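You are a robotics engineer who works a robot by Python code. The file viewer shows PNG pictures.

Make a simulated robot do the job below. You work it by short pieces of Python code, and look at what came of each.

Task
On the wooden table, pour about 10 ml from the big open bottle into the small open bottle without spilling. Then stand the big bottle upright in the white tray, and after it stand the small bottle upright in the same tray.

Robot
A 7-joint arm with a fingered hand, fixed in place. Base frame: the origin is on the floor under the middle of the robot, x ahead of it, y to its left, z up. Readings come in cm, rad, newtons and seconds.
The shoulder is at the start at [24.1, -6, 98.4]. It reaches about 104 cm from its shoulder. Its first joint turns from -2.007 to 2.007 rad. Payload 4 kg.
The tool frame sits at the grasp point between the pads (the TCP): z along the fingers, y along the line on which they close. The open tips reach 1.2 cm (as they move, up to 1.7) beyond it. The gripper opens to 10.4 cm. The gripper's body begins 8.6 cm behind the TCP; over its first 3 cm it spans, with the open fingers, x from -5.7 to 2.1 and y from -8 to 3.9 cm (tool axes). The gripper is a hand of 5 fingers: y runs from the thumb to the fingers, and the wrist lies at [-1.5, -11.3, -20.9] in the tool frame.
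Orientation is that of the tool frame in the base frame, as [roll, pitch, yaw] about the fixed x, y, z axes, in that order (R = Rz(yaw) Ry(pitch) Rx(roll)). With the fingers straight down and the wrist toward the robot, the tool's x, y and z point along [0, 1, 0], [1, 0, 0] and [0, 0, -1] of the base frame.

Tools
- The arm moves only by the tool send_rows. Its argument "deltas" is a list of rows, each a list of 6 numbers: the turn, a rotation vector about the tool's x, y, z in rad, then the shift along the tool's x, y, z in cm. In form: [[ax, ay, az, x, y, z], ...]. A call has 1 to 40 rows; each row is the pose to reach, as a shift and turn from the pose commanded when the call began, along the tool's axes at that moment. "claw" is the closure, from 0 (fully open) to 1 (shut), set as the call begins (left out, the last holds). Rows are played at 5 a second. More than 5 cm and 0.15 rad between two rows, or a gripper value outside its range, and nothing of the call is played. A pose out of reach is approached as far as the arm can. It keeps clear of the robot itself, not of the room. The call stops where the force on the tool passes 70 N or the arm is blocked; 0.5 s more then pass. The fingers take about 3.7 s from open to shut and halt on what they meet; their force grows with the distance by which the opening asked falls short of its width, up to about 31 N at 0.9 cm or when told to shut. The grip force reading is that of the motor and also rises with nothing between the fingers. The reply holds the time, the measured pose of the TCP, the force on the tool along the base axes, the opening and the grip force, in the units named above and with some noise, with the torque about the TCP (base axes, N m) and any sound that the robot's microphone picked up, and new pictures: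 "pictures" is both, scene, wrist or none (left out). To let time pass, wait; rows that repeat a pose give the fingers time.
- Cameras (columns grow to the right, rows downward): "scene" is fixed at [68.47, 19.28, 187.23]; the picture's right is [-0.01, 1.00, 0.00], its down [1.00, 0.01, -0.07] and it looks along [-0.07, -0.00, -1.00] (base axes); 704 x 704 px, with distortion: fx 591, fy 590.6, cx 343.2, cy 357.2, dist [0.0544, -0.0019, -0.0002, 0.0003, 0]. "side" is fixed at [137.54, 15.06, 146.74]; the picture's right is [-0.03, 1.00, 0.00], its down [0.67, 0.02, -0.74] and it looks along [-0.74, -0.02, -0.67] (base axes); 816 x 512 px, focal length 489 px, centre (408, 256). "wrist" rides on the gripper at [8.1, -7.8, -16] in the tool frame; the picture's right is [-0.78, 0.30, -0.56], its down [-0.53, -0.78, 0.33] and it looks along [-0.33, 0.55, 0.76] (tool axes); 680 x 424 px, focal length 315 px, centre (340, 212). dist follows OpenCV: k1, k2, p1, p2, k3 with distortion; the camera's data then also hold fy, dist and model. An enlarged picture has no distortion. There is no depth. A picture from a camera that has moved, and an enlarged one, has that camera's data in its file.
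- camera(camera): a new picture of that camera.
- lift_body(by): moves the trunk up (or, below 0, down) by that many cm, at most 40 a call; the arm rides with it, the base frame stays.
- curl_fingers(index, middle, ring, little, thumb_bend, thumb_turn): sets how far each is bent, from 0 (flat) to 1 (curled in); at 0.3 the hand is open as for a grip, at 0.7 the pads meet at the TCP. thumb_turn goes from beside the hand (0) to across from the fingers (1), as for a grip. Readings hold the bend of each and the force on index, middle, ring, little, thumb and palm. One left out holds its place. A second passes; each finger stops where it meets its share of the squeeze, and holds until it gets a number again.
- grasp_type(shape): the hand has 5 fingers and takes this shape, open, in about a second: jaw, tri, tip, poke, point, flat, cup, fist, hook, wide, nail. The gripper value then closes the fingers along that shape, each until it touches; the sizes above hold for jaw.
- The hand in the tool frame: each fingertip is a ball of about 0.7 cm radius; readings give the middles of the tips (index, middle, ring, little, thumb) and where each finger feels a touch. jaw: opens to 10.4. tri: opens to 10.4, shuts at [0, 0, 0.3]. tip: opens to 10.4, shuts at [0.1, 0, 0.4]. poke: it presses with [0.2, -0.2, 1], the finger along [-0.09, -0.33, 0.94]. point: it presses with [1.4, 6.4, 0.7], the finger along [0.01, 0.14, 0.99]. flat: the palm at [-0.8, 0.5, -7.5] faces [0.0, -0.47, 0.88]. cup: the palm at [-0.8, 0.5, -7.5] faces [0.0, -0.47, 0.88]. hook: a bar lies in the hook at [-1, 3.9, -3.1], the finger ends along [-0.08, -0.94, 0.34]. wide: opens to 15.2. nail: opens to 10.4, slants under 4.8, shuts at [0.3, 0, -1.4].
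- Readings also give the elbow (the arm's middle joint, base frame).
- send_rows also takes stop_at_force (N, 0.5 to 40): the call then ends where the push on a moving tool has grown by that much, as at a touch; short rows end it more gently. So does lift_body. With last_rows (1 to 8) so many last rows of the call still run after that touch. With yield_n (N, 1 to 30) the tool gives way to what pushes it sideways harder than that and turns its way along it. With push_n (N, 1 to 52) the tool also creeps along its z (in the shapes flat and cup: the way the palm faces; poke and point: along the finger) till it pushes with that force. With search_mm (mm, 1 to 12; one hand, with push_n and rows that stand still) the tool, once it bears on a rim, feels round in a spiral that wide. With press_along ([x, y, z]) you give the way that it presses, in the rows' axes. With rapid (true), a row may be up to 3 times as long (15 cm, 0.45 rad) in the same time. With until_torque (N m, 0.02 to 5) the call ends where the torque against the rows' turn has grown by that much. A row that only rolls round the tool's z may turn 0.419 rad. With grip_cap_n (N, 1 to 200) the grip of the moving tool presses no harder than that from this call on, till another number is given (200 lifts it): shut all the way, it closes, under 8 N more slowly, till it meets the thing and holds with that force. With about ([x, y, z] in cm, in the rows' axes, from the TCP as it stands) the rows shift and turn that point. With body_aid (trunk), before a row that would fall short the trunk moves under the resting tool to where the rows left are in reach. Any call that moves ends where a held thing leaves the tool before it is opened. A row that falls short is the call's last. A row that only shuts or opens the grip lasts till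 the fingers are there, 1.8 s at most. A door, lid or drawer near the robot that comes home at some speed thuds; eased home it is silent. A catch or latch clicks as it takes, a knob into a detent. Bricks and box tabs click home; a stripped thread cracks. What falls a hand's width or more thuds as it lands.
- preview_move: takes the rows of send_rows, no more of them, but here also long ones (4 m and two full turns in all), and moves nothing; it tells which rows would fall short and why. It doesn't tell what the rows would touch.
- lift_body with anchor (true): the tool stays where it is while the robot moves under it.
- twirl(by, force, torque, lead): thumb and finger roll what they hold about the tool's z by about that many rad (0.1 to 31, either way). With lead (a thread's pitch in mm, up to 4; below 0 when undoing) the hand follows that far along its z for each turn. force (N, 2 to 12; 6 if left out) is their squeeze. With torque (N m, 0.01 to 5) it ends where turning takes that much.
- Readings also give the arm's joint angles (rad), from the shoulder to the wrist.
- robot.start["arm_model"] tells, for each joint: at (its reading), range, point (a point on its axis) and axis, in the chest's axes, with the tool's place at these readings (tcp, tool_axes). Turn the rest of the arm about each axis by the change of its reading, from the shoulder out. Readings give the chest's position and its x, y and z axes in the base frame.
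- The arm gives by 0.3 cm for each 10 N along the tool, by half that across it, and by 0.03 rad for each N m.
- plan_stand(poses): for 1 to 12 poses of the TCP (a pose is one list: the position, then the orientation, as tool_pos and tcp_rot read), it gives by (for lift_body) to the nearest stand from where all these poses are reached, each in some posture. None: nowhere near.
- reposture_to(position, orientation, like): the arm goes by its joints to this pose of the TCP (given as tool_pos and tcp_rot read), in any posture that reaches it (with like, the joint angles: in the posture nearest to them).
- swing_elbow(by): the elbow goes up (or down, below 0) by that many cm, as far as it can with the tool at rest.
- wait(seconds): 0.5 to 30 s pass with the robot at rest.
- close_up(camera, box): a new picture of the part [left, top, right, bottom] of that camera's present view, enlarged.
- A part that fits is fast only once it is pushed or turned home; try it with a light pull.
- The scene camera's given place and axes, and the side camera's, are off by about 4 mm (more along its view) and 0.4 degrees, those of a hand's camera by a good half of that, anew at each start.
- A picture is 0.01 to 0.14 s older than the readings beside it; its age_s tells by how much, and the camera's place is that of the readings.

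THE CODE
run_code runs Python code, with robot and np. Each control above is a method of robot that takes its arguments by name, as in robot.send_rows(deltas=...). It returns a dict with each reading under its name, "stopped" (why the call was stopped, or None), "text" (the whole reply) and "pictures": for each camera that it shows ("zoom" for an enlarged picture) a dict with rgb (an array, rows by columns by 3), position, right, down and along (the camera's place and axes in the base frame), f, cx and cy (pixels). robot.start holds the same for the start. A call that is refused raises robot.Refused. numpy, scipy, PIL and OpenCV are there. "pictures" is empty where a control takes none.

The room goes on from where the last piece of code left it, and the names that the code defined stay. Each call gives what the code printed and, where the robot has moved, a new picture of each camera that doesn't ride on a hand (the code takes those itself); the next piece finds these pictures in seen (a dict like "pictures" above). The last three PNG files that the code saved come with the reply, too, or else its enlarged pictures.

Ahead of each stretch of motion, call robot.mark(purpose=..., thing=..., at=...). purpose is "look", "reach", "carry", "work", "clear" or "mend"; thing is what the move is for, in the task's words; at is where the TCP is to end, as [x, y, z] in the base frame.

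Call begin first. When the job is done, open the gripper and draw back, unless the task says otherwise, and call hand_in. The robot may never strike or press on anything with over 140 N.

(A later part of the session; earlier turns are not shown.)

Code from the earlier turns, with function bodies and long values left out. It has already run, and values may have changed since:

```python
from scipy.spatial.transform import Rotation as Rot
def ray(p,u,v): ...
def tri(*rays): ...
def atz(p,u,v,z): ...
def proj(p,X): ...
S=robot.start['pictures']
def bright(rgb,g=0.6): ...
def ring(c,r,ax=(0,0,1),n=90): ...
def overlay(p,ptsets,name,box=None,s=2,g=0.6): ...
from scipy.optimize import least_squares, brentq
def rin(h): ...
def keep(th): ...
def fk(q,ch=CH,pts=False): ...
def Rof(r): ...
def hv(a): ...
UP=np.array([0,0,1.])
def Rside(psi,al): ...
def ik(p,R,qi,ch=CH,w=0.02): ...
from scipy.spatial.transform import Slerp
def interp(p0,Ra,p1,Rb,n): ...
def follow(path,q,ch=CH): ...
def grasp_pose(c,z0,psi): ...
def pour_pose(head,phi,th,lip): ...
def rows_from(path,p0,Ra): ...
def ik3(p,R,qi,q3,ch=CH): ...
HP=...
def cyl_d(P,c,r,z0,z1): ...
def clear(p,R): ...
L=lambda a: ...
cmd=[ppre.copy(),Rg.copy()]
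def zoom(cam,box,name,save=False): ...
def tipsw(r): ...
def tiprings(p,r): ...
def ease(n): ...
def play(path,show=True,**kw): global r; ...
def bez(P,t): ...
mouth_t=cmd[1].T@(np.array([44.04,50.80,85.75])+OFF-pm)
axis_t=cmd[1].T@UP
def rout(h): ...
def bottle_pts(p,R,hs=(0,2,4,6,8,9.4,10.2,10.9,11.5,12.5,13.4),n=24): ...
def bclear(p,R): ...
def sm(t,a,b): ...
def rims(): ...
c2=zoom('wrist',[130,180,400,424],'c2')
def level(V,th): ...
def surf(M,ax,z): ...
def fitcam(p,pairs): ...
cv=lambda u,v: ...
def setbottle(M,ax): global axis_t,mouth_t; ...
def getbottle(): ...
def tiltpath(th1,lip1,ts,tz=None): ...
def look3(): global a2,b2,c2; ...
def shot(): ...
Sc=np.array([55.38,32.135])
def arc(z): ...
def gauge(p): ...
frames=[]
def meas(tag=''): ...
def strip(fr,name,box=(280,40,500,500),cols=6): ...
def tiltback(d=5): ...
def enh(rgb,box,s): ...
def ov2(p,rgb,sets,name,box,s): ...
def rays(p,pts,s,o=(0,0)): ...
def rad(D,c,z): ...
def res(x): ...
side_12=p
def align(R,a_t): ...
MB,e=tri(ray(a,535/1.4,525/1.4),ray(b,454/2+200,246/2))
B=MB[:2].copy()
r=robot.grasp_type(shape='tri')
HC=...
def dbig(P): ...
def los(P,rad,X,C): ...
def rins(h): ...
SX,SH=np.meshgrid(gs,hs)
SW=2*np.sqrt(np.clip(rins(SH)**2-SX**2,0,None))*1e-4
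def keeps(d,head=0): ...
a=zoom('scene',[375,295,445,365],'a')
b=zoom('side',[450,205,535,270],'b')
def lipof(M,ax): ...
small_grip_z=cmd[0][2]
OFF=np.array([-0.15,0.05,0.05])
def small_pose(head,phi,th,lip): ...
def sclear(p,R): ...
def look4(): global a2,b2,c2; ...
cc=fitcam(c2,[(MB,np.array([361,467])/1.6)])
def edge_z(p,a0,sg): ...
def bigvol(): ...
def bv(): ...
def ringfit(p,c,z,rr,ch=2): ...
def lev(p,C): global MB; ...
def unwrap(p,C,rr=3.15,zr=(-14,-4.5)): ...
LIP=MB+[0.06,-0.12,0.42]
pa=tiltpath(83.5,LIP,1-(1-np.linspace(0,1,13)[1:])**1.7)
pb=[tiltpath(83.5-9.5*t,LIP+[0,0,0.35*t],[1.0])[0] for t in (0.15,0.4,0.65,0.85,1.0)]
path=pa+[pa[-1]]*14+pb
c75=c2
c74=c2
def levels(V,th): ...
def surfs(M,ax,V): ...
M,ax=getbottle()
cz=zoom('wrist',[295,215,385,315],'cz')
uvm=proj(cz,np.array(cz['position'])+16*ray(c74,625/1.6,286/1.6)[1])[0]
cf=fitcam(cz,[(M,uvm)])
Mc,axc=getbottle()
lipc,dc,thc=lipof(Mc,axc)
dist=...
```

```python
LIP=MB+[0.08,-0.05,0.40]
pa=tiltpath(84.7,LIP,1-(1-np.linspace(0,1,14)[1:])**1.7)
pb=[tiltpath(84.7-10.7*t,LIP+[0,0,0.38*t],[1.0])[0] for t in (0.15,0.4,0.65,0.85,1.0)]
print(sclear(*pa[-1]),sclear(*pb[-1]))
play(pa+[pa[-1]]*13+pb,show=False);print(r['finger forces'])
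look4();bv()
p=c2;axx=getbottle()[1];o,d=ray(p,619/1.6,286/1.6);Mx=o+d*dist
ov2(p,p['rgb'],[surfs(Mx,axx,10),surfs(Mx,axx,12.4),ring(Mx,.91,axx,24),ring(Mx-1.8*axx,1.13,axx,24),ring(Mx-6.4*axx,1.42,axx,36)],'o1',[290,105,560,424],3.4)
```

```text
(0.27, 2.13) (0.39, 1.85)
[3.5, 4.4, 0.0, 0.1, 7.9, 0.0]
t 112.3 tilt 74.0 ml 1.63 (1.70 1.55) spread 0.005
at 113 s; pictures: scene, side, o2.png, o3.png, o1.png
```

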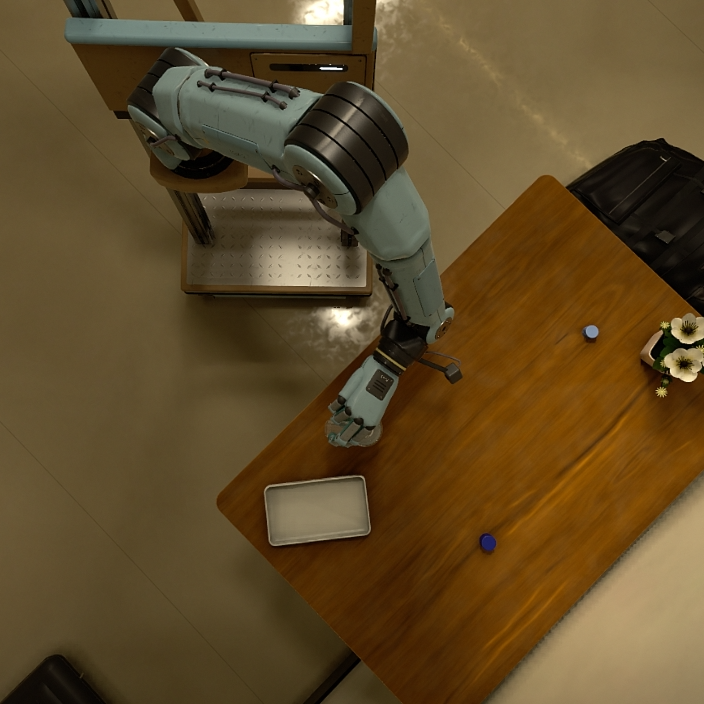

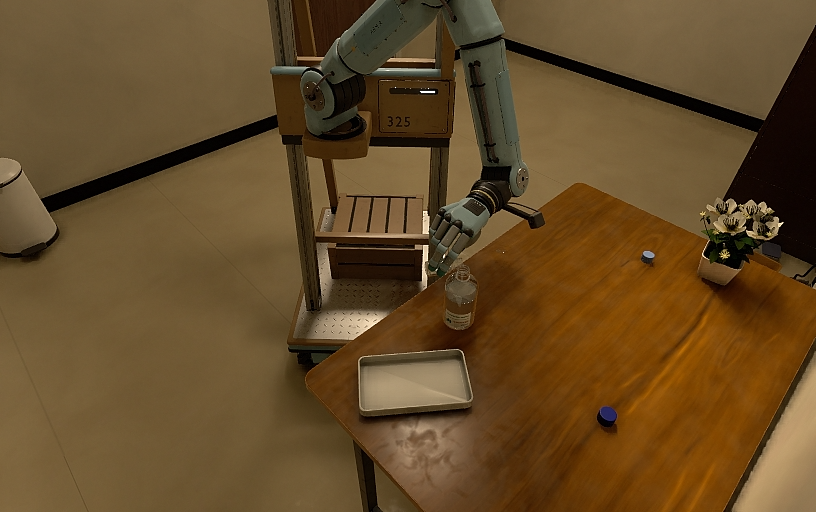

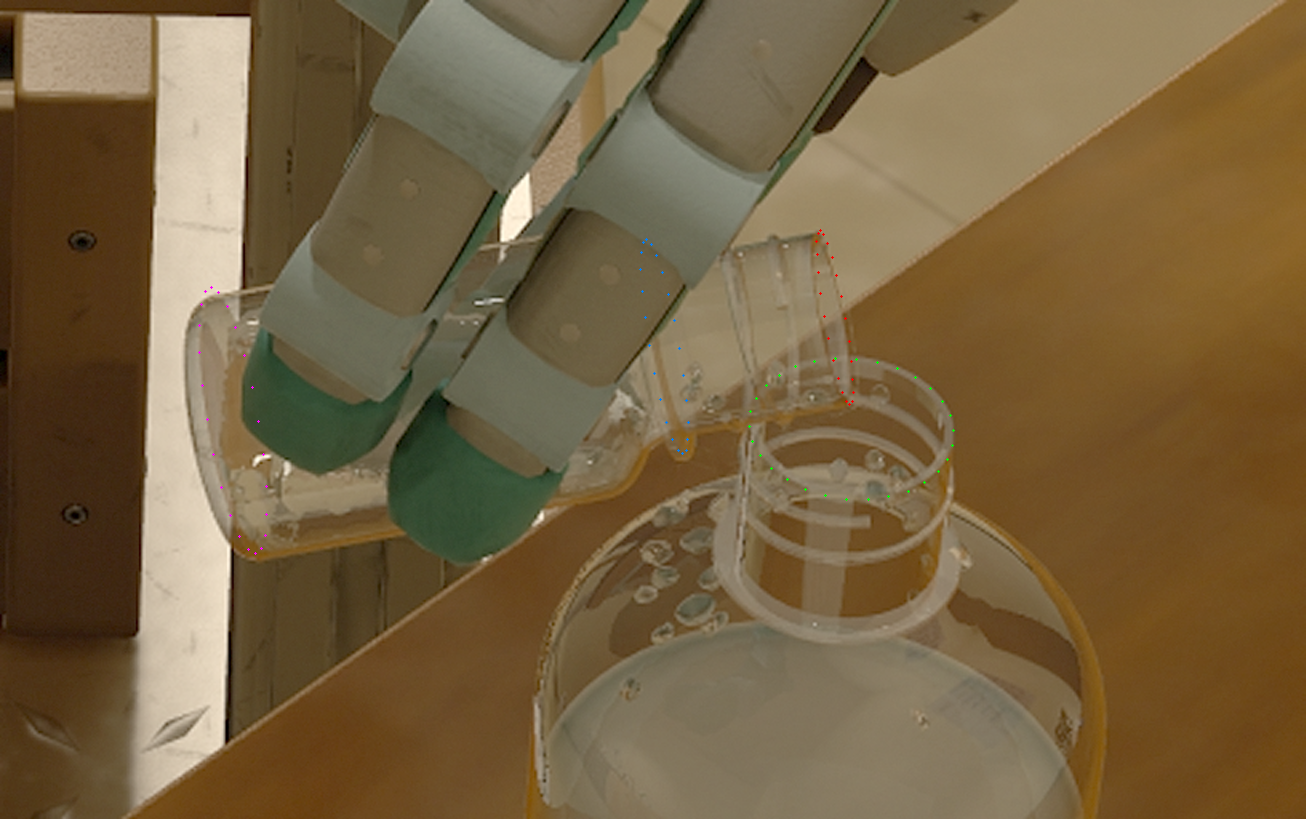

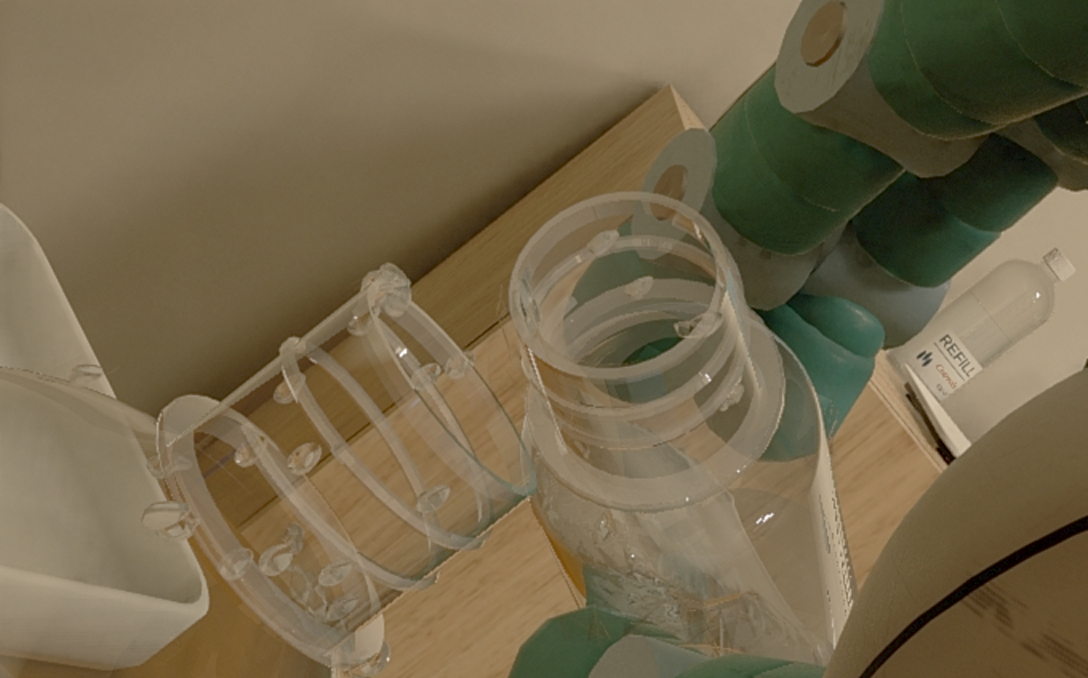

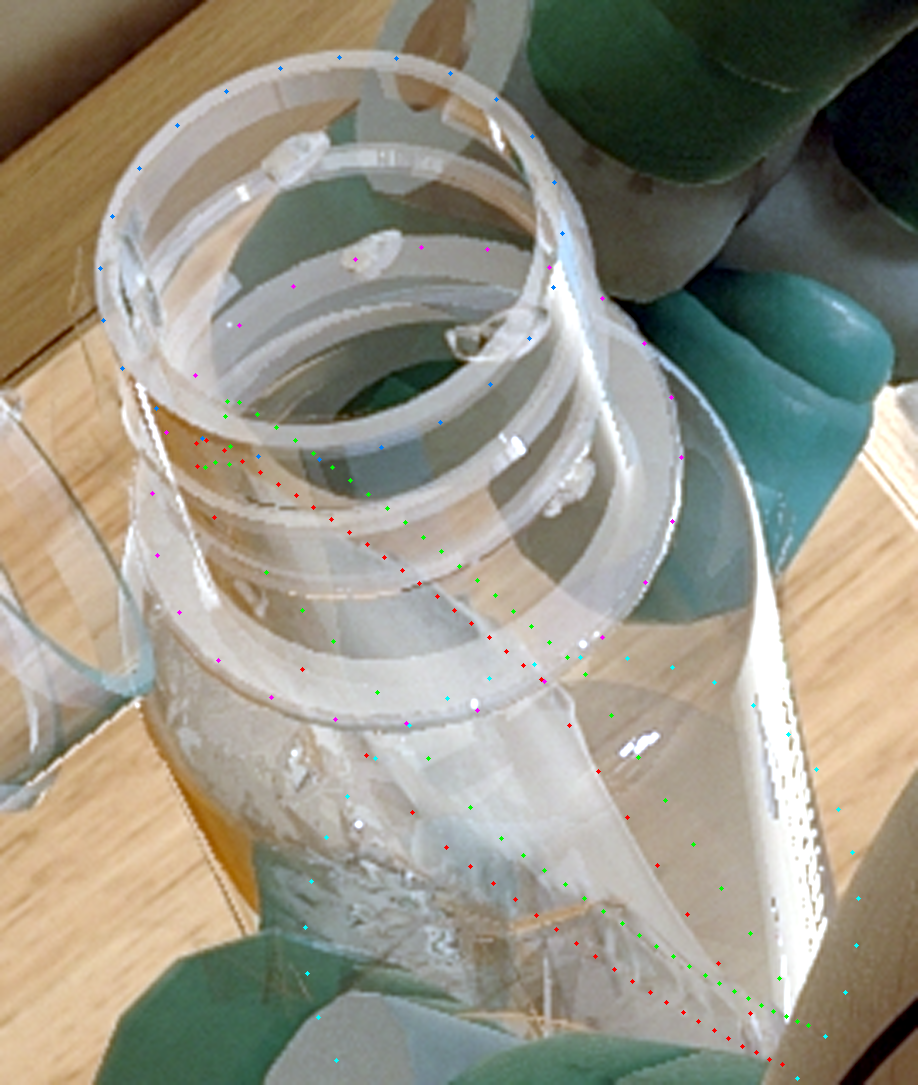

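```python
S2=np.array([66.0,36.0])
R4=align(Rside(35,40),axis_t);p4=np.array([*S2,79.2])+OFF-R4@mouth_t;print(p4,small_grip_z)
p4[2]=small_grip_z;p4h=p4+0.7*UP
sl=Slerp([0,1],Rot.from_matrix([cmd[1],R4]))
path=[(bez([cmd[0],cmd[0]+[-1,0,5.5],np.array([65,25,93]),p4h+[0,0,8],p4h],t),sl(1-(1-min(t/0.85,1))**1.3).as_matrix()) for t in ease(26)]
q=np.array(r['joint angles']);Q=[]
for pp,R in path:
    q,e=ik(pp,R,q);Q.append(q)
sc=np.array([sclear(*x) for x in path]);print(np.max(Q,0),Q[-1],sc.T)
pv=robot.preview_move(deltas=[L(x) for x in rows_from(path,*cmd)])['text'];print(pv)
def looksmall():
    global a,b
    M,ax=getbottle()
    sets=[ring(M,.91,ax,30),ring(M-6.43*ax,1.42,ax,40),ring(M-4.5*ax,1.31,n=40)]
    u,v=proj(S['scene'],M-3*ax)[0];a=zoom('scene',[u-25,v-25,u+25,v+25],'a');overlay(a,sets,'o1',None,1.3)
    u,v=proj(S['side'],M-3.3*ax)[0];b=zoom('side',[u-40,v-26,u+40,v+26],'b');overlay(b,sets,'o2',[220,0,600,512],2.2)
if pv.startswith('every') and sc[3:].min()>0.9 and sc.min()>0.35:
    robot.mark(purpose='mend',thing='small open bottle, stood on the table again',at=L(p4))
    play(path);looksmall()
```

```text
[65.617 35.764 75.078] 75.38000000000001
[-0.907  0.803  0.113  2.163  1.69  -0.966  0.703] [-0.997  0.803  0.107  2.069  1.453 -0.979  0.703] [[ 0.51  0.81  1.18  1.55  2.02  2.55  2.82  2.9   2.78  2.65  2.82  3.31  4.18  4.73  5.3   6.15  7.17  8.21  9.06  9.67 10.08 10.33 10.47 10.52
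  10.54 10.54]
 [ 1.92  2.11  2.23  2.27  2.31  2.46  2.75  3.16  3.69  4.34  4.45  4.35  4.4   4.28  4.54  4.54  4.63  4.67  4.8   5.14  5.44  5.63  5.73  5.77
   5.79  5.78]]
every row is in reach
fingertips at the last pose, as now bent (base frame): [[67.3, 35.3, 76.4], [66.5, 34.4, 75.1], [60.2, 32.6, 78.9], [59.2, 31.9, 78.5], [64.7, 37.8, 75.9]]
clock: 119.0
tool_pos: [65.53, 35.95, 76.08]
tcp_rot: [-3.112, -0.785, 0.594]
force: [0.0, 0.3, -0.1]
ft_torque: [0.02, 0.01, 0.0]
grip_width: 1.87
grasp_force: 7.4
shape: tri
bend: [0.64, 0.62, 1.0, 1.0, 0.61, 1.0]
finger forces: [3.6, 4.4, 0.1, 0.1, 7.8, 0.0]
fingertips: [[0.88, 1.46, 0.4], [-0.79, 1.7, 0.44], [-2.45, -0.47, -6.47], [-3.65, -0.49, -7.11], [-0.01, -2.12, 0.35]]
touch: [[0.69, 1.05, 0.21], [-0.72, 1.23, 0.45], -, -, [-0.16, -1.59, 0.18]]
joint angles: [-1.0, 0.801, 0.103, 2.066, 1.454, -0.972, 0.7]
elbow: [42.06, 22.19, 125.25]
joints allow a turn about the tool's z of: [4.189, -4.887]
trunk travel left (down, up): [-51.9, 39.1]
chest position: [24.21, 0.11, 98.43]
chest axes: [[1.0, 0.0, -0.0009], [0.0, 1.0, -0.0006], [0.0009, 0.0006, 1.0]]
err [-0.087  0.186 -0.   ] [0.001 0.006 0.005]
at 119 s; pictures: scene, side, o1.png, o2.png
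```

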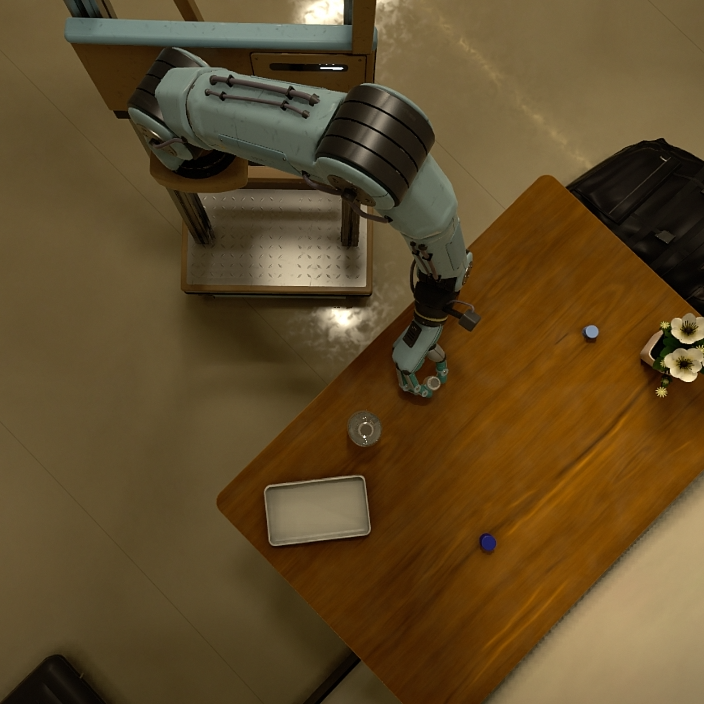

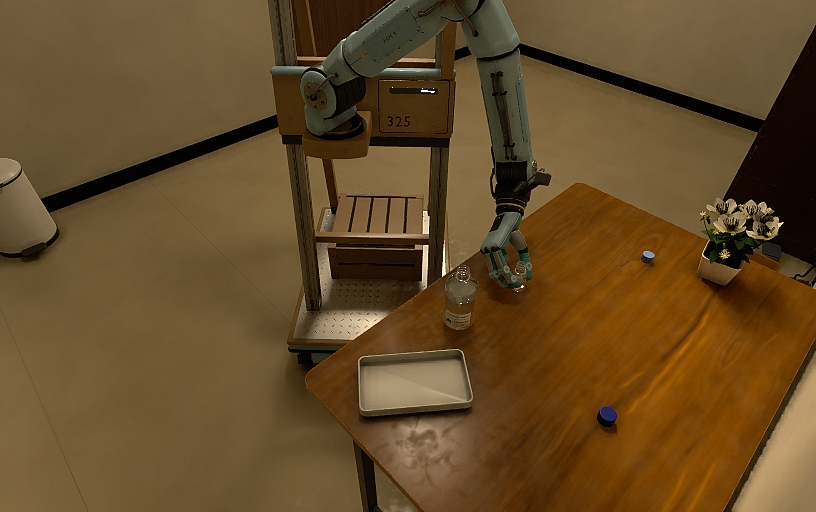

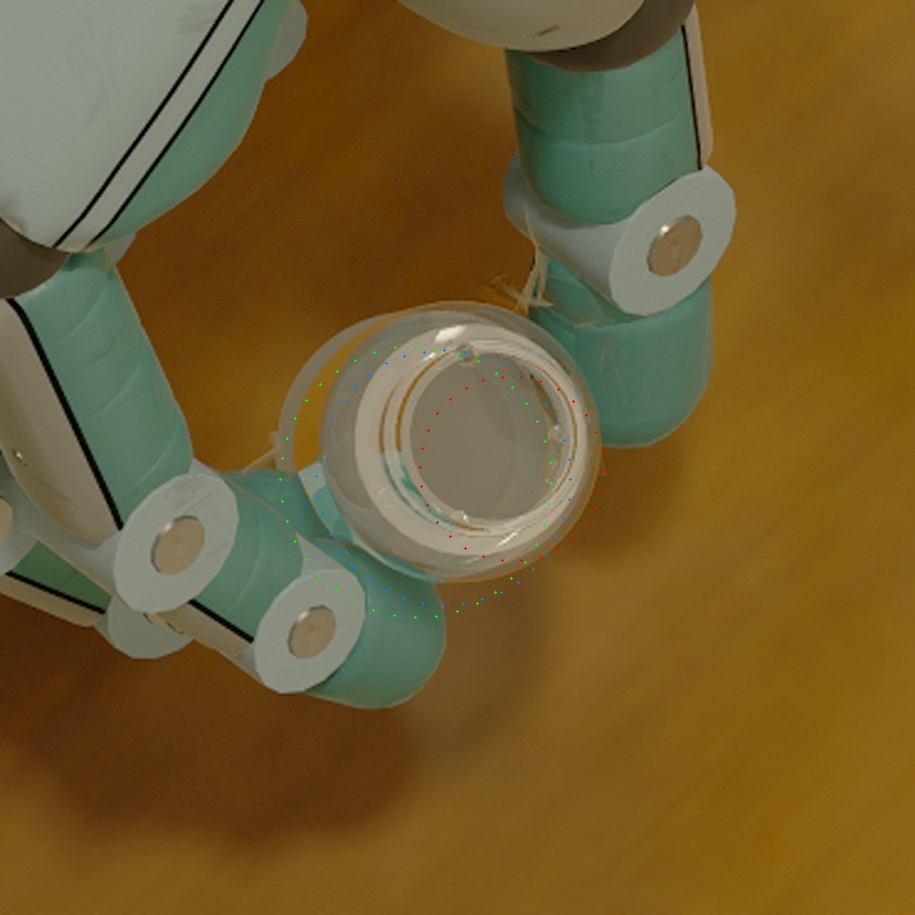

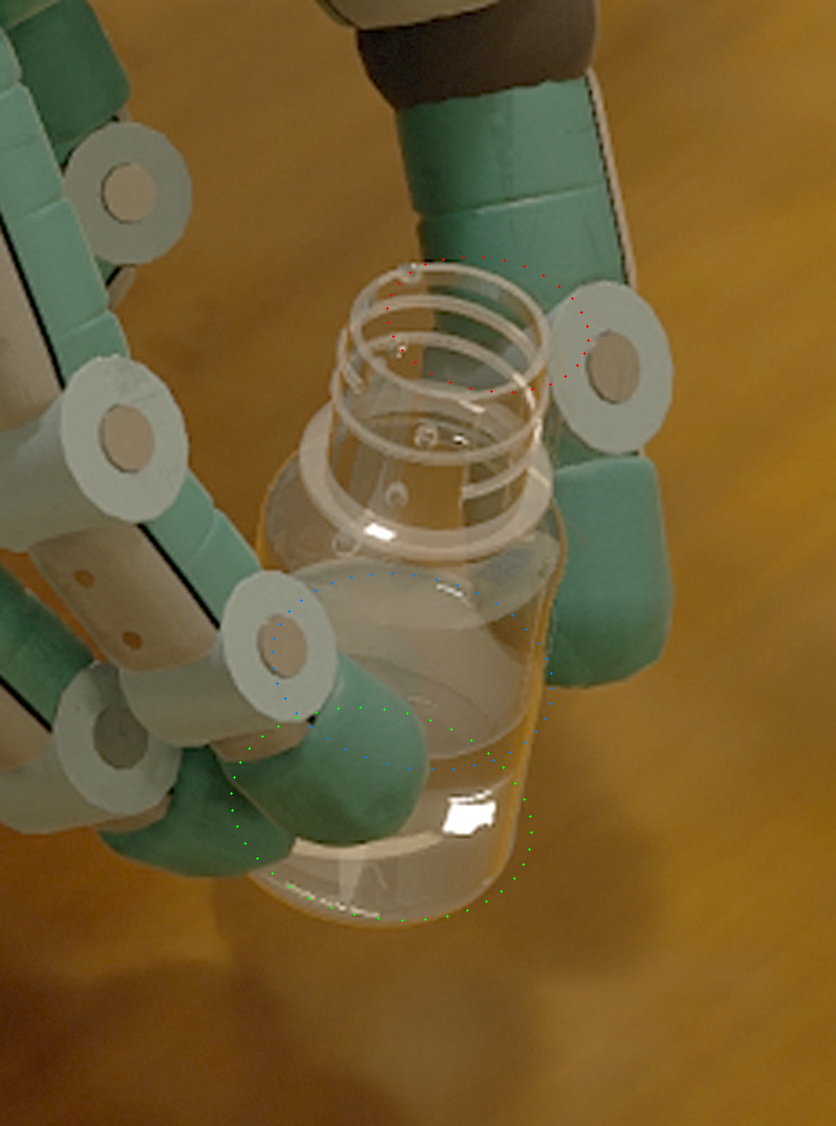

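```python
Mn,e=tri(ray(a,488/1.3,438/1.3),ray(b,450/2.2+220,331/2.2));print(Mn,e,getbottle()[0])
Bn,e=tri(ray(a,411/1.3,446/1.3),ray(b,364/2.2+220,815/2.2));print(Bn,e)
axn=Mn-Bn;print(np.linalg.norm(axn));axn/=np.linalg.norm(axn);print(axn)
u,v=proj(S['side'],Mn-3.3*axn)[0];b=zoom('side',[u-40,v-26,u+40,v+26],'b')
sets=[ring(Mn,.91,axn,30),ring(Mn-6.43*axn,1.42,axn,40),ring(Mn-4.5*axn,1.31,n=40),ring(Mn-4.07*axn,1.31,n=40),ring(Mn-1.8*axn,1.13,axn,30)]
ov2(b,b['rgb'],sets,'o1',[300,100,520,440],3.4)
Mo=np.array([*Sc,79.0])
sets=[ring(Mo,.91,UP,30),ring(Mo-6.43*UP,1.42,UP,40),ring(Mo-4.5*UP,1.31,n=40),ring(Mo-4.07*UP,1.31,n=40),ring(Mo-1.8*UP,1.13,UP,30)]
ov2(side_12,side_12['rgb'],sets,'o2',[285,145,505,490],3.4)
```

```text
[65.7   35.797 79.82 ] [0.03, 0.03] [66.    36.    80.202]
[65.629 35.985 73.355] [0.028, 0.028]
6.468745957136191
[ 0.011 -0.029  1.   ]
at 119 s; pictures: o1.png, o2.png
```

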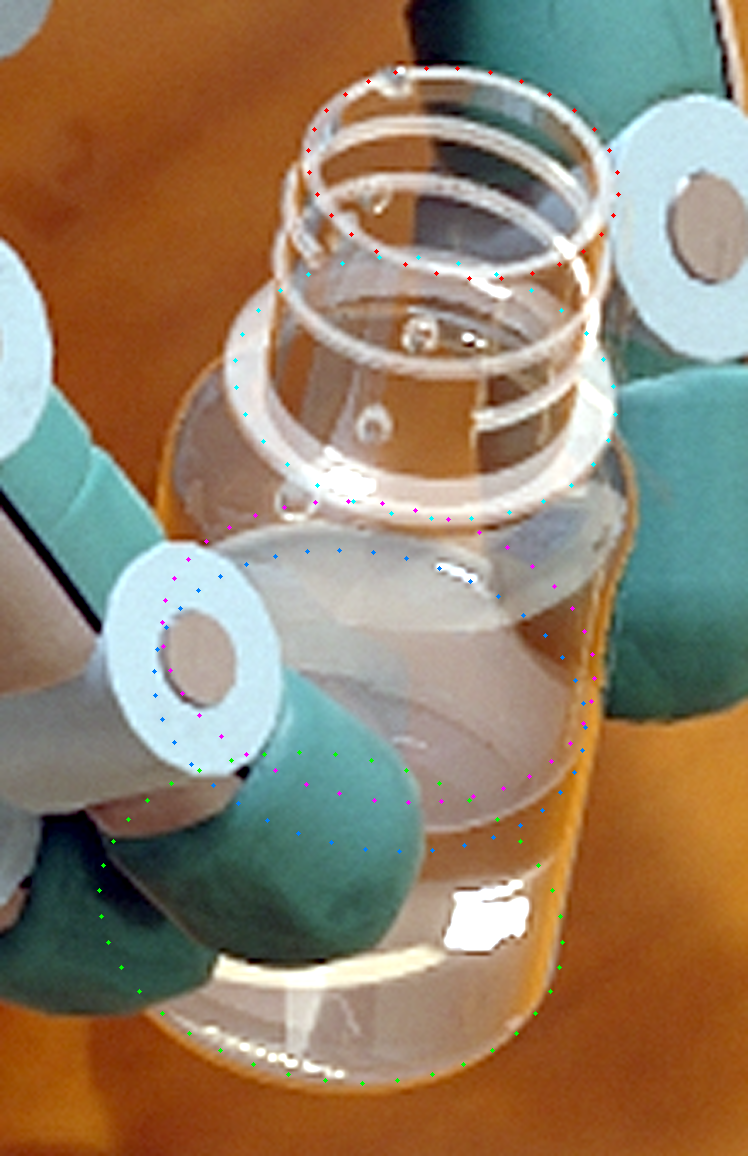

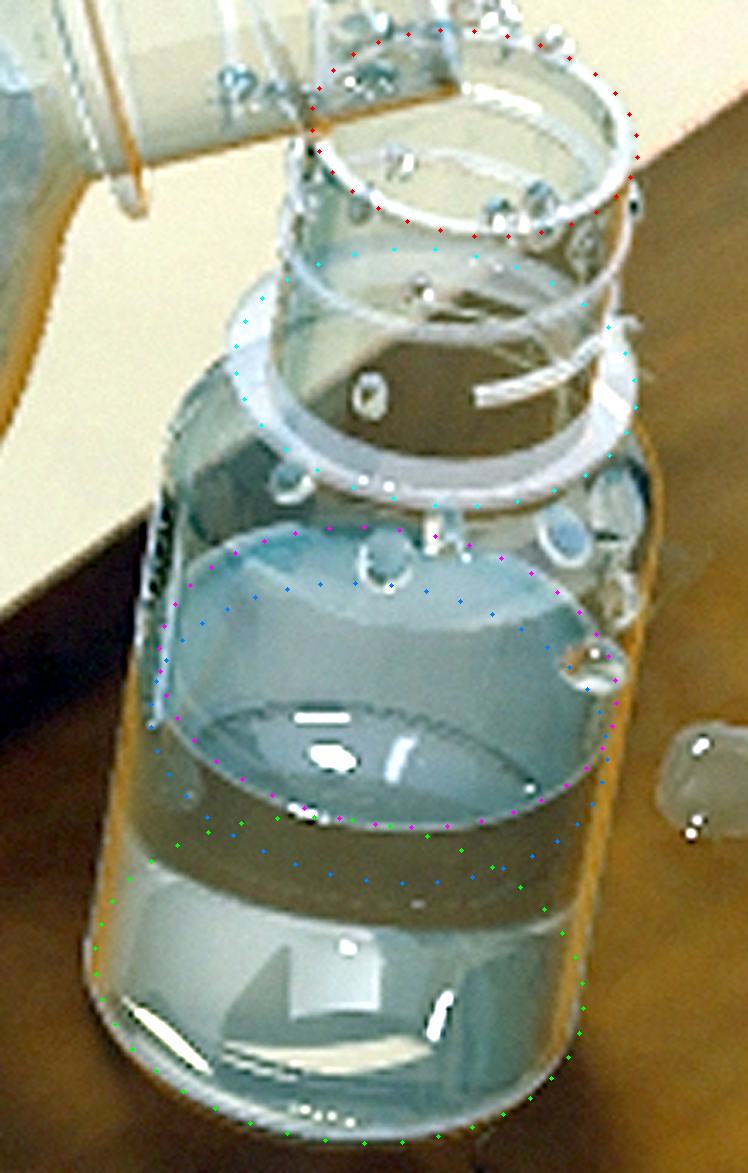

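```python
setbottle(Mn,axn)
R4=align(cmd[1],axis_t);sl=Slerp([0,1],Rot.from_matrix([cmd[1],R4]))
zs=[0.15,0.3,0.4,0.5,0.58,0.66,0.74,0.82,0.9,0.98,1.06]
path=[(cmd[0]-z*UP,sl(min(1,(i+1)/2)).as_matrix()) for i,z in enumerate(zs)]
err0=np.array(r['tool_pos'])-cmd[0]
play(path,stop_at_force=2.0)
if r['stopped']: cmd[0]=cmd[0]-err0*[1,1,0];cmd[1]=R4
looksmall()
```

```text
STOPPED stopped in row 10: the force on the tool changed by as much as was asked; the commanded pose now lies on the row's line, as far along as the tool got
clock: 121.5
tool_pos: [65.86, 36.02, 75.3]
tcp_rot: [3.13, -0.784, 0.622]
force: [0.7, -0.4, 1.5]
ft_torque: [-0.01, -0.01, 0.02]
grip_width: 1.87
grasp_force: 6.8
shape: tri
bend: [0.64, 0.62, 1.0, 1.0, 0.61, 1.0]
finger forces: [3.7, 4.7, 0.0, 0.0, 7.8, 0.1]
fingertips: [[0.88, 1.46, 0.4], [-0.79, 1.7, 0.44], [-2.45, -0.47, -6.47], [-3.65, -0.49, -7.11], [0.13, -2.03, 0.29]]
touch: [[0.66, 0.99, 0.24], [-0.72, 1.16, 0.48], -, -, [-0.01, -1.55, 0.17]]
joint angles: [-1.009, 0.827, 0.098, 2.051, 1.457, -0.993, 0.689]
elbow: [41.78, 22.76, 124.4]
joints allow a turn about the tool's z of: [4.014, -4.887]
trunk travel left (down, up): [-52.0, 39.0]
chest position: [24.21, 0.11, 98.43]
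chest axes: [[1.0, 0.0, -0.0009], [0.0, 1.0, -0.0006], [0.0009, 0.0006, 1.0]]
stopped in row 10: the force on the tool changed by as much as was asked; the commanded pose now lies on the row's line, as far along as the tool got
err [0. 0. 0.] [0. 0. 0.]
at 121 s; pictures: scene, side, o1.png, o2.png
```

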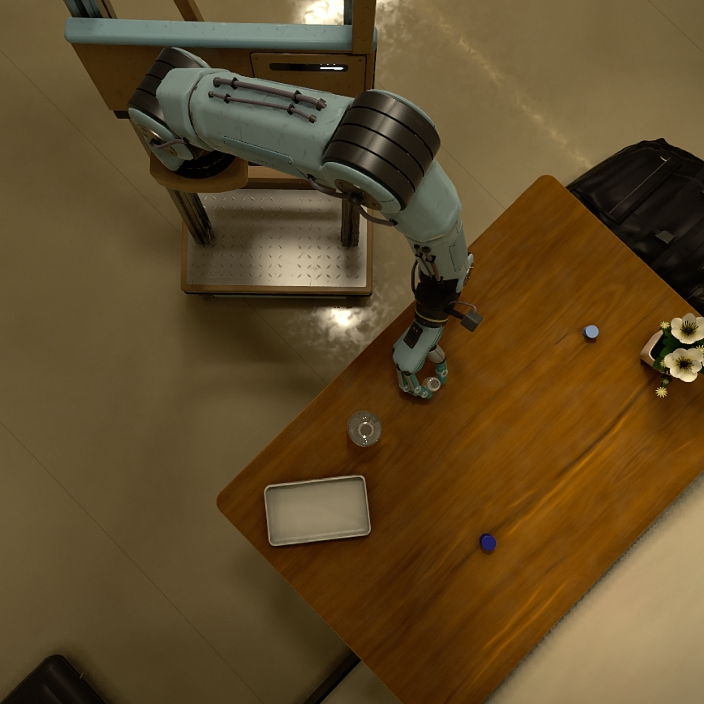

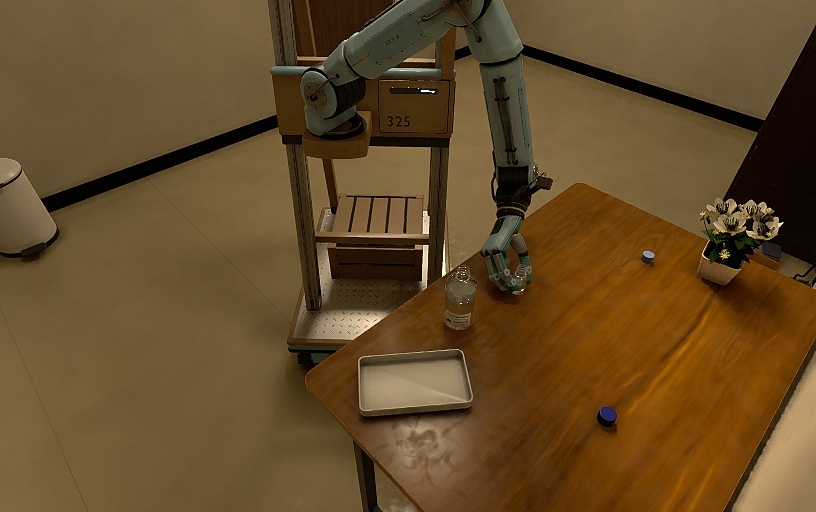

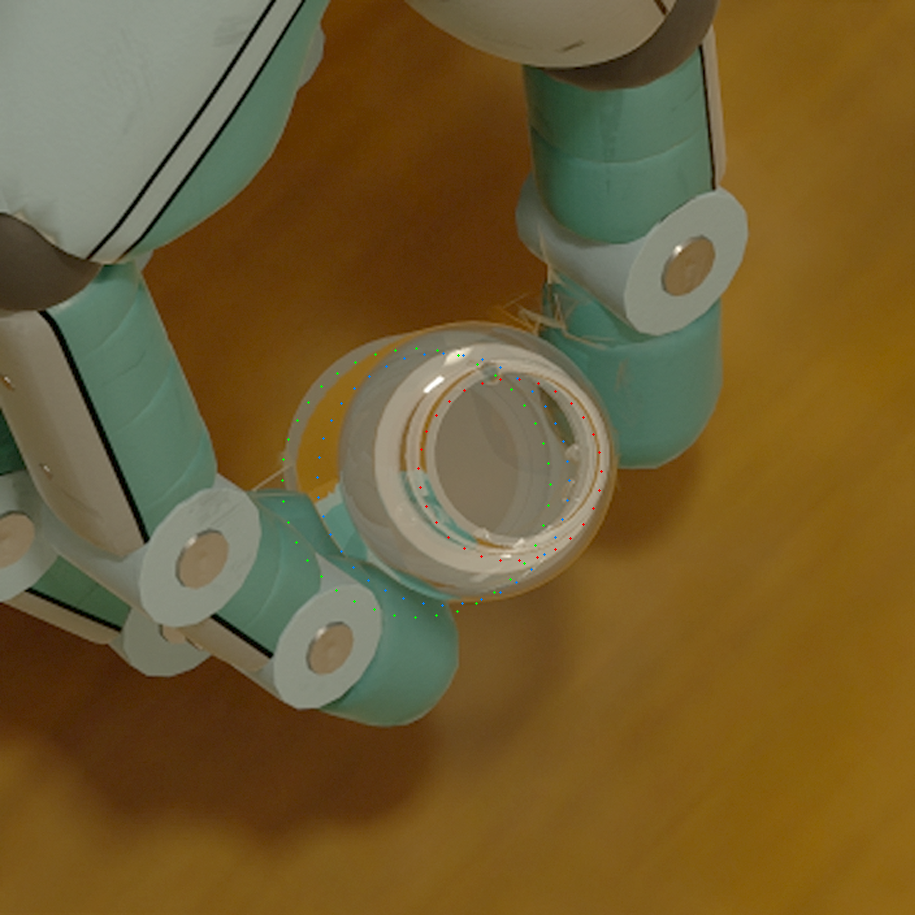

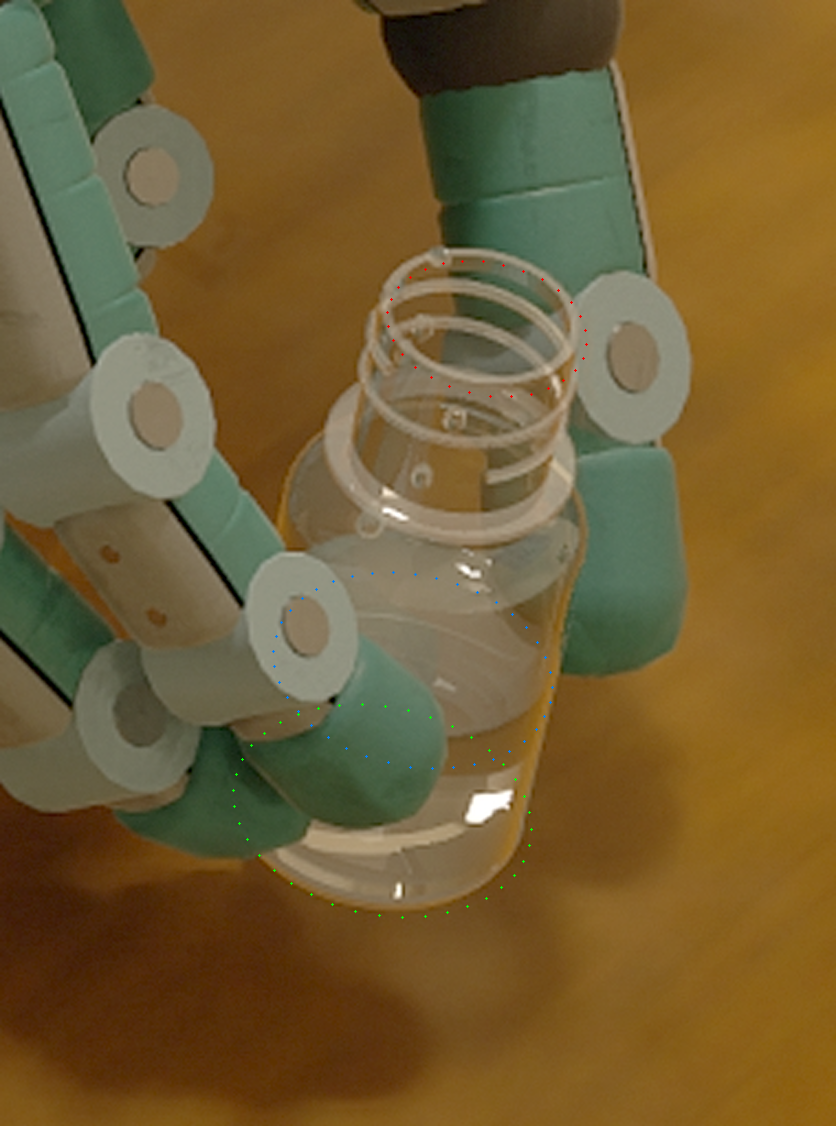

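```python
robot.mark(purpose='clear',thing='small open bottle',at=L(cmd[0]))
play([(cmd[0],cmd[1])]*2,claw=0.35)
looksmall()
```

```text
clock: 122.7
tool_pos: [65.83, 35.97, 75.28]
tcp_rot: [3.13, -0.784, 0.622]
force: [-0.1, 0.1, -0.2]
mean force: [0.15, -0.02, 0.53]
ft_torque: [-0.01, 0.0, 0.01]
grip_width: 6.89
grasp_force: 0.1
shape: tri
bend: [0.44, 0.44, 0.95, 0.96, 0.43, 0.99]
finger forces: [0.0, 0.1, 0.0, 0.1, 0.0, 0.0]
fingertips: [[0.89, 4.07, 0.42], [-0.88, 4.05, 0.45], [-2.5, -0.69, -5.62], [-3.56, -0.8, -6.23], [-0.02, -4.11, 0.27]]
joint angles: [-1.009, 0.827, 0.098, 2.053, 1.456, -0.993, 0.691]
elbow: [41.78, 22.76, 124.4]
joints allow a turn about the tool's z of: [4.014, -4.887]
trunk travel left (down, up): [-52.0, 39.0]
chest position: [24.21, 0.11, 98.43]
chest axes: [[1.0, 0.0, -0.0009], [0.0, 1.0, -0.0007], [0.0009, 0.0007, 1.0]]
err [-0.117  0.136 -0.02 ] [0.006 0.001 0.004]
at 123 s; pictures: scene, side, o1.png, o2.png
```

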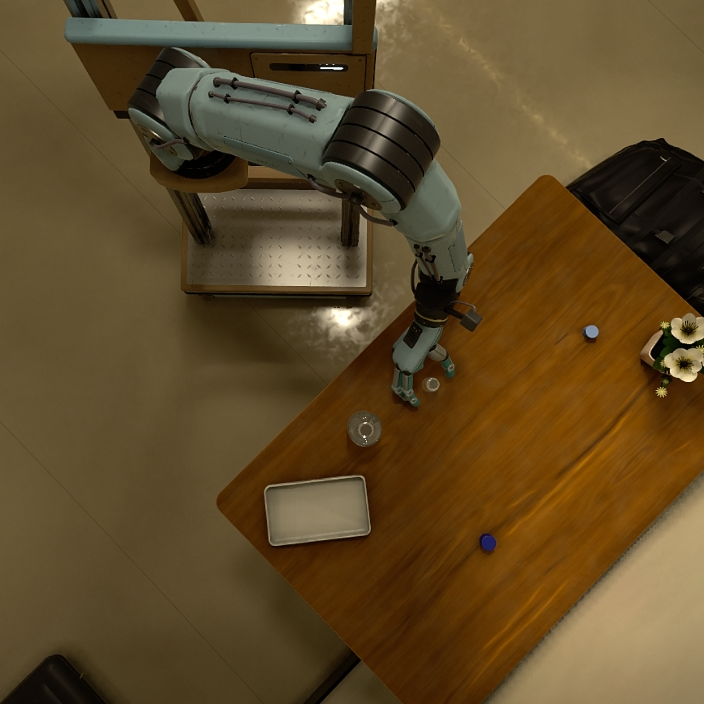

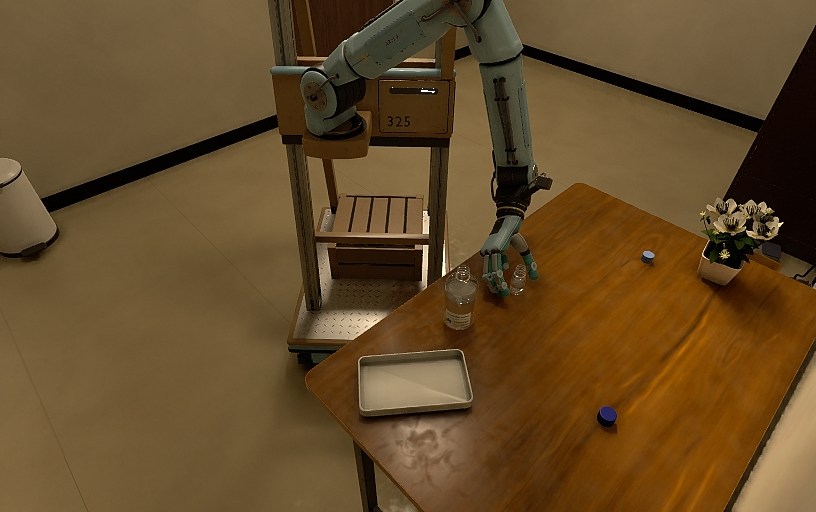

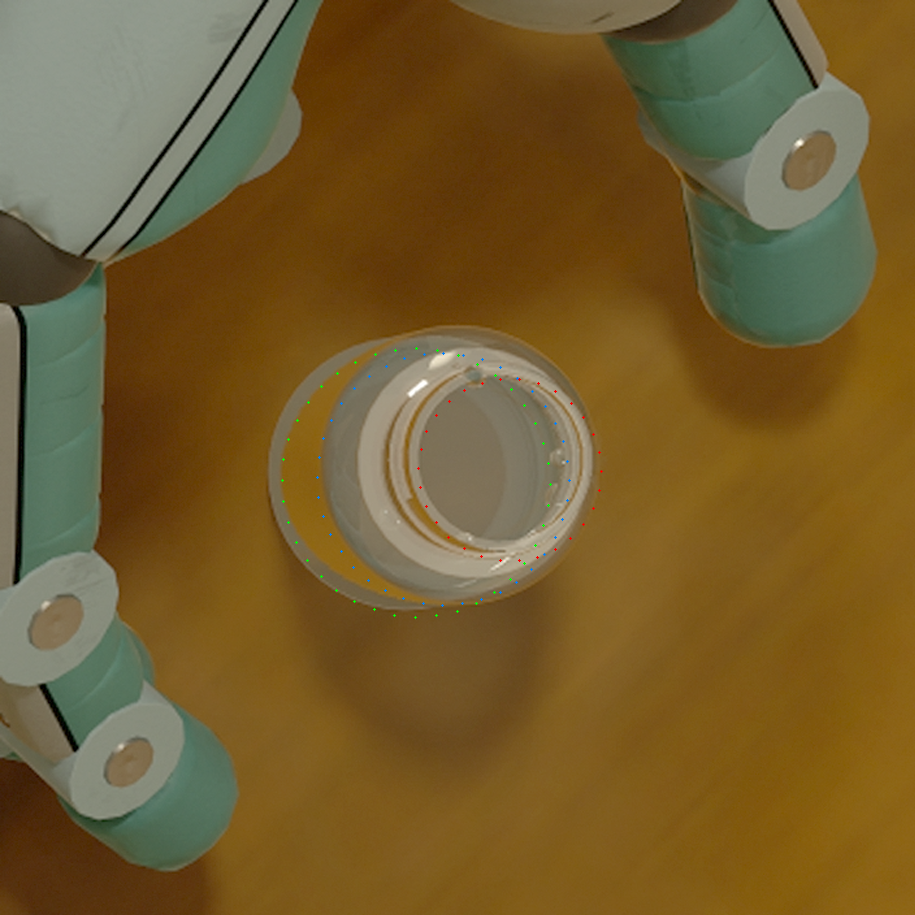

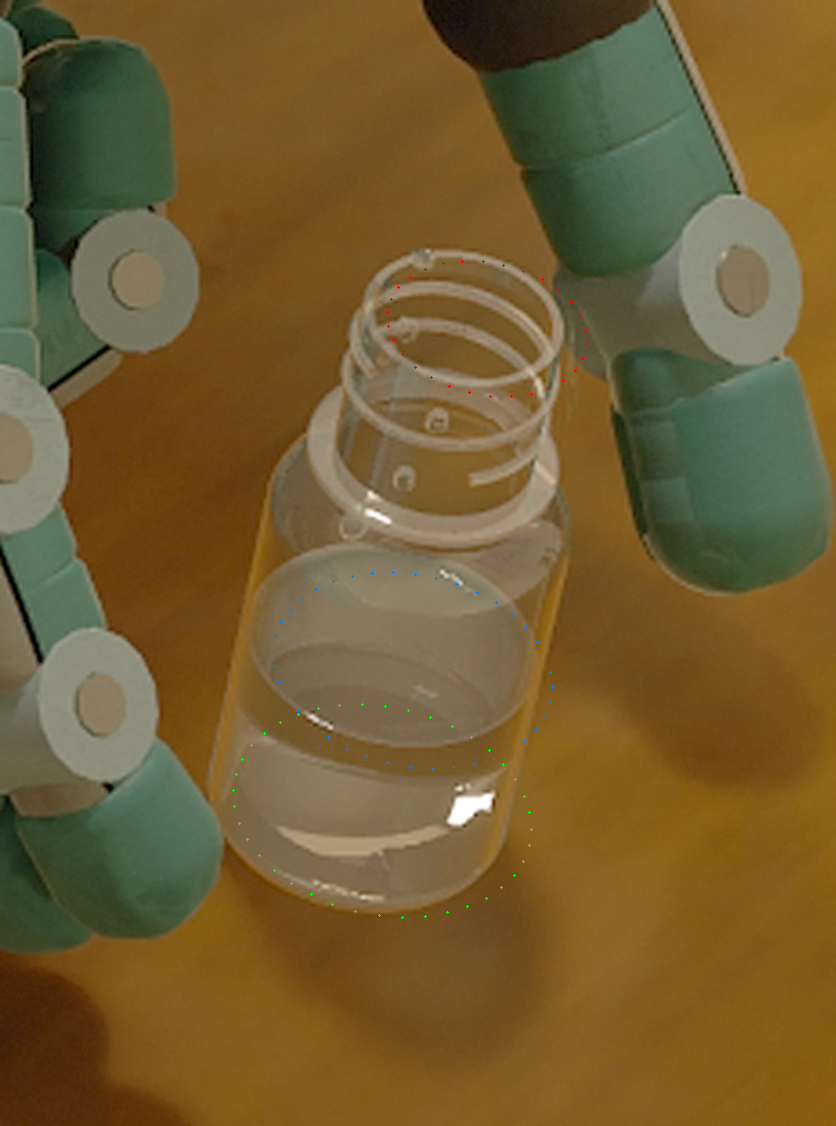

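```python
MS,e=tri(ray(a,496/1.3,461/1.3),ray(b,464/2.2+220,319/2.2));print(MS,e)
Sm=MS[:2].copy();small_rel=(np.array(r['tool_pos']),Rof(r))
HPjaw=HP.copy()
HPtri=np.vstack([HPjaw[[0,1,4,5,6,9,10,11,12,13,14,15,16,17,18]],HC[12:17]])
HP=HPtri
OFF=np.array([-0.05,0.1,0.05])
Rg=Rside(45,20);pg=np.array([*B,0])+OFF+0.9*Rg[:,2];pg[2]=80.05
ppre=pg-6*Rg[:,2]+4.5*UP
sl=Slerp([0,1],Rot.from_matrix([cmd[1],Rg]))
path=[(bez([cmd[0],cmd[0]-4*hv(35)+9*UP,np.array([64,26,93]),ppre+[-1.5,0,3],ppre],t),sl(sm(t,0.25,1.0)).as_matrix()) for t in ease(18)]
q=np.array(r['joint angles']);Q=[]
for pp,R in path:
    q,e=ik(pp,R,q);Q.append(q)
cl=np.array([clear(pp-OFF,R) for pp,R in path]);print(np.max(Q,0),cl.T)
HP=HPjaw;print(clear(ppre-OFF,Rg))
pv=robot.preview_move(deltas=[L(x) for x in rows_from(path,*cmd)])['text'];print(pv)
if pv.startswith('every') and cl[:,:2].min()>1.5:
    robot.mark(purpose='reach',thing='big open bottle',at=L(pg))
    play(path,claw=0.0,show=False)
    r=robot.grasp_type(shape='jaw');print(r['text']);print(np.array(r['tool_pos'])-cmd[0])
    u,v=proj(S['scene'],ppre)[0];a=zoom('scene',[u-55,v-55,u+55,v+55],'a');overlay(a,tiprings(a,r)+[ring(MB,1.07)],'o1',None,1.3)
```

```text
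[65.912 35.81  79.071] [0.029, 0.029]
[-0.691  0.821  0.11   2.551  1.519 -0.957  1.379] [[ 4.5  4.6  4.6  4.4  3.9  3.1  2.8  2.8  3.3  3.7  4.   4.1  4.1  4.1  4.   3.9  3.9  3.9]
 [ 2.   2.4  3.   3.3  3.7  4.8  6.4  8.   9.4 10.6 11.4 11.9 12.2 12.2 12.1 12.  11.8 11.8]
 [ 1.4  2.4  3.8  5.5  7.6  9.6 11.5 13.1 14.2 14.6 14.3 13.7 12.9 12.1 11.4 10.9 10.6 10.5]]
[3.9, 11.8, 10.0]
every row is in reach
fingertips at the last pose, as now bent (base frame): [[73.8, 17.6, 87.2], [73.4, 17.2, 85.6], [65.6, 16.2, 86.1], [64.9, 15.6, 85.3], [67.6, 23.2, 86.5]]
clock: 127.6
tool_pos: [70.56, 20.12, 86.54]
tcp_rot: [-3.13, -1.22, 0.776]
force: [0.2, -0.6, -0.3]
ft_torque: [-0.03, 0.02, -0.01]
grip_width: 9.97
grasp_force: 0.1
shape: jaw
bend: [0.3, 0.3, 0.36, 0.4, 0.13, 0.97]
finger forces: [0.0, 0.0, 0.0, 0.1, 0.0, 0.0]
fingertips: [[0.72, 5.84, 0.27], [-1.06, 5.9, 0.39], [-2.86, 5.11, 0.2], [-4.34, 4.94, -1.53], [0.06, -5.99, 0.07]]
joint angles: [-0.702, 0.637, -0.016, 2.539, 0.569, -1.316, 1.386]
elbow: [45.91, 12.07, 129.99]
trunk travel left (down, up): [-52.0, 39.0]
chest position: [24.22, 0.08, 98.43]
chest axes: [[1.0, 0.0, -0.0009], [0.0, 1.0, -0.0003], [0.0009, 0.0003, 1.0]]
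[-0.064  0.183 -0.062]
at 128 s; pictures: scene, side, o1.png
```

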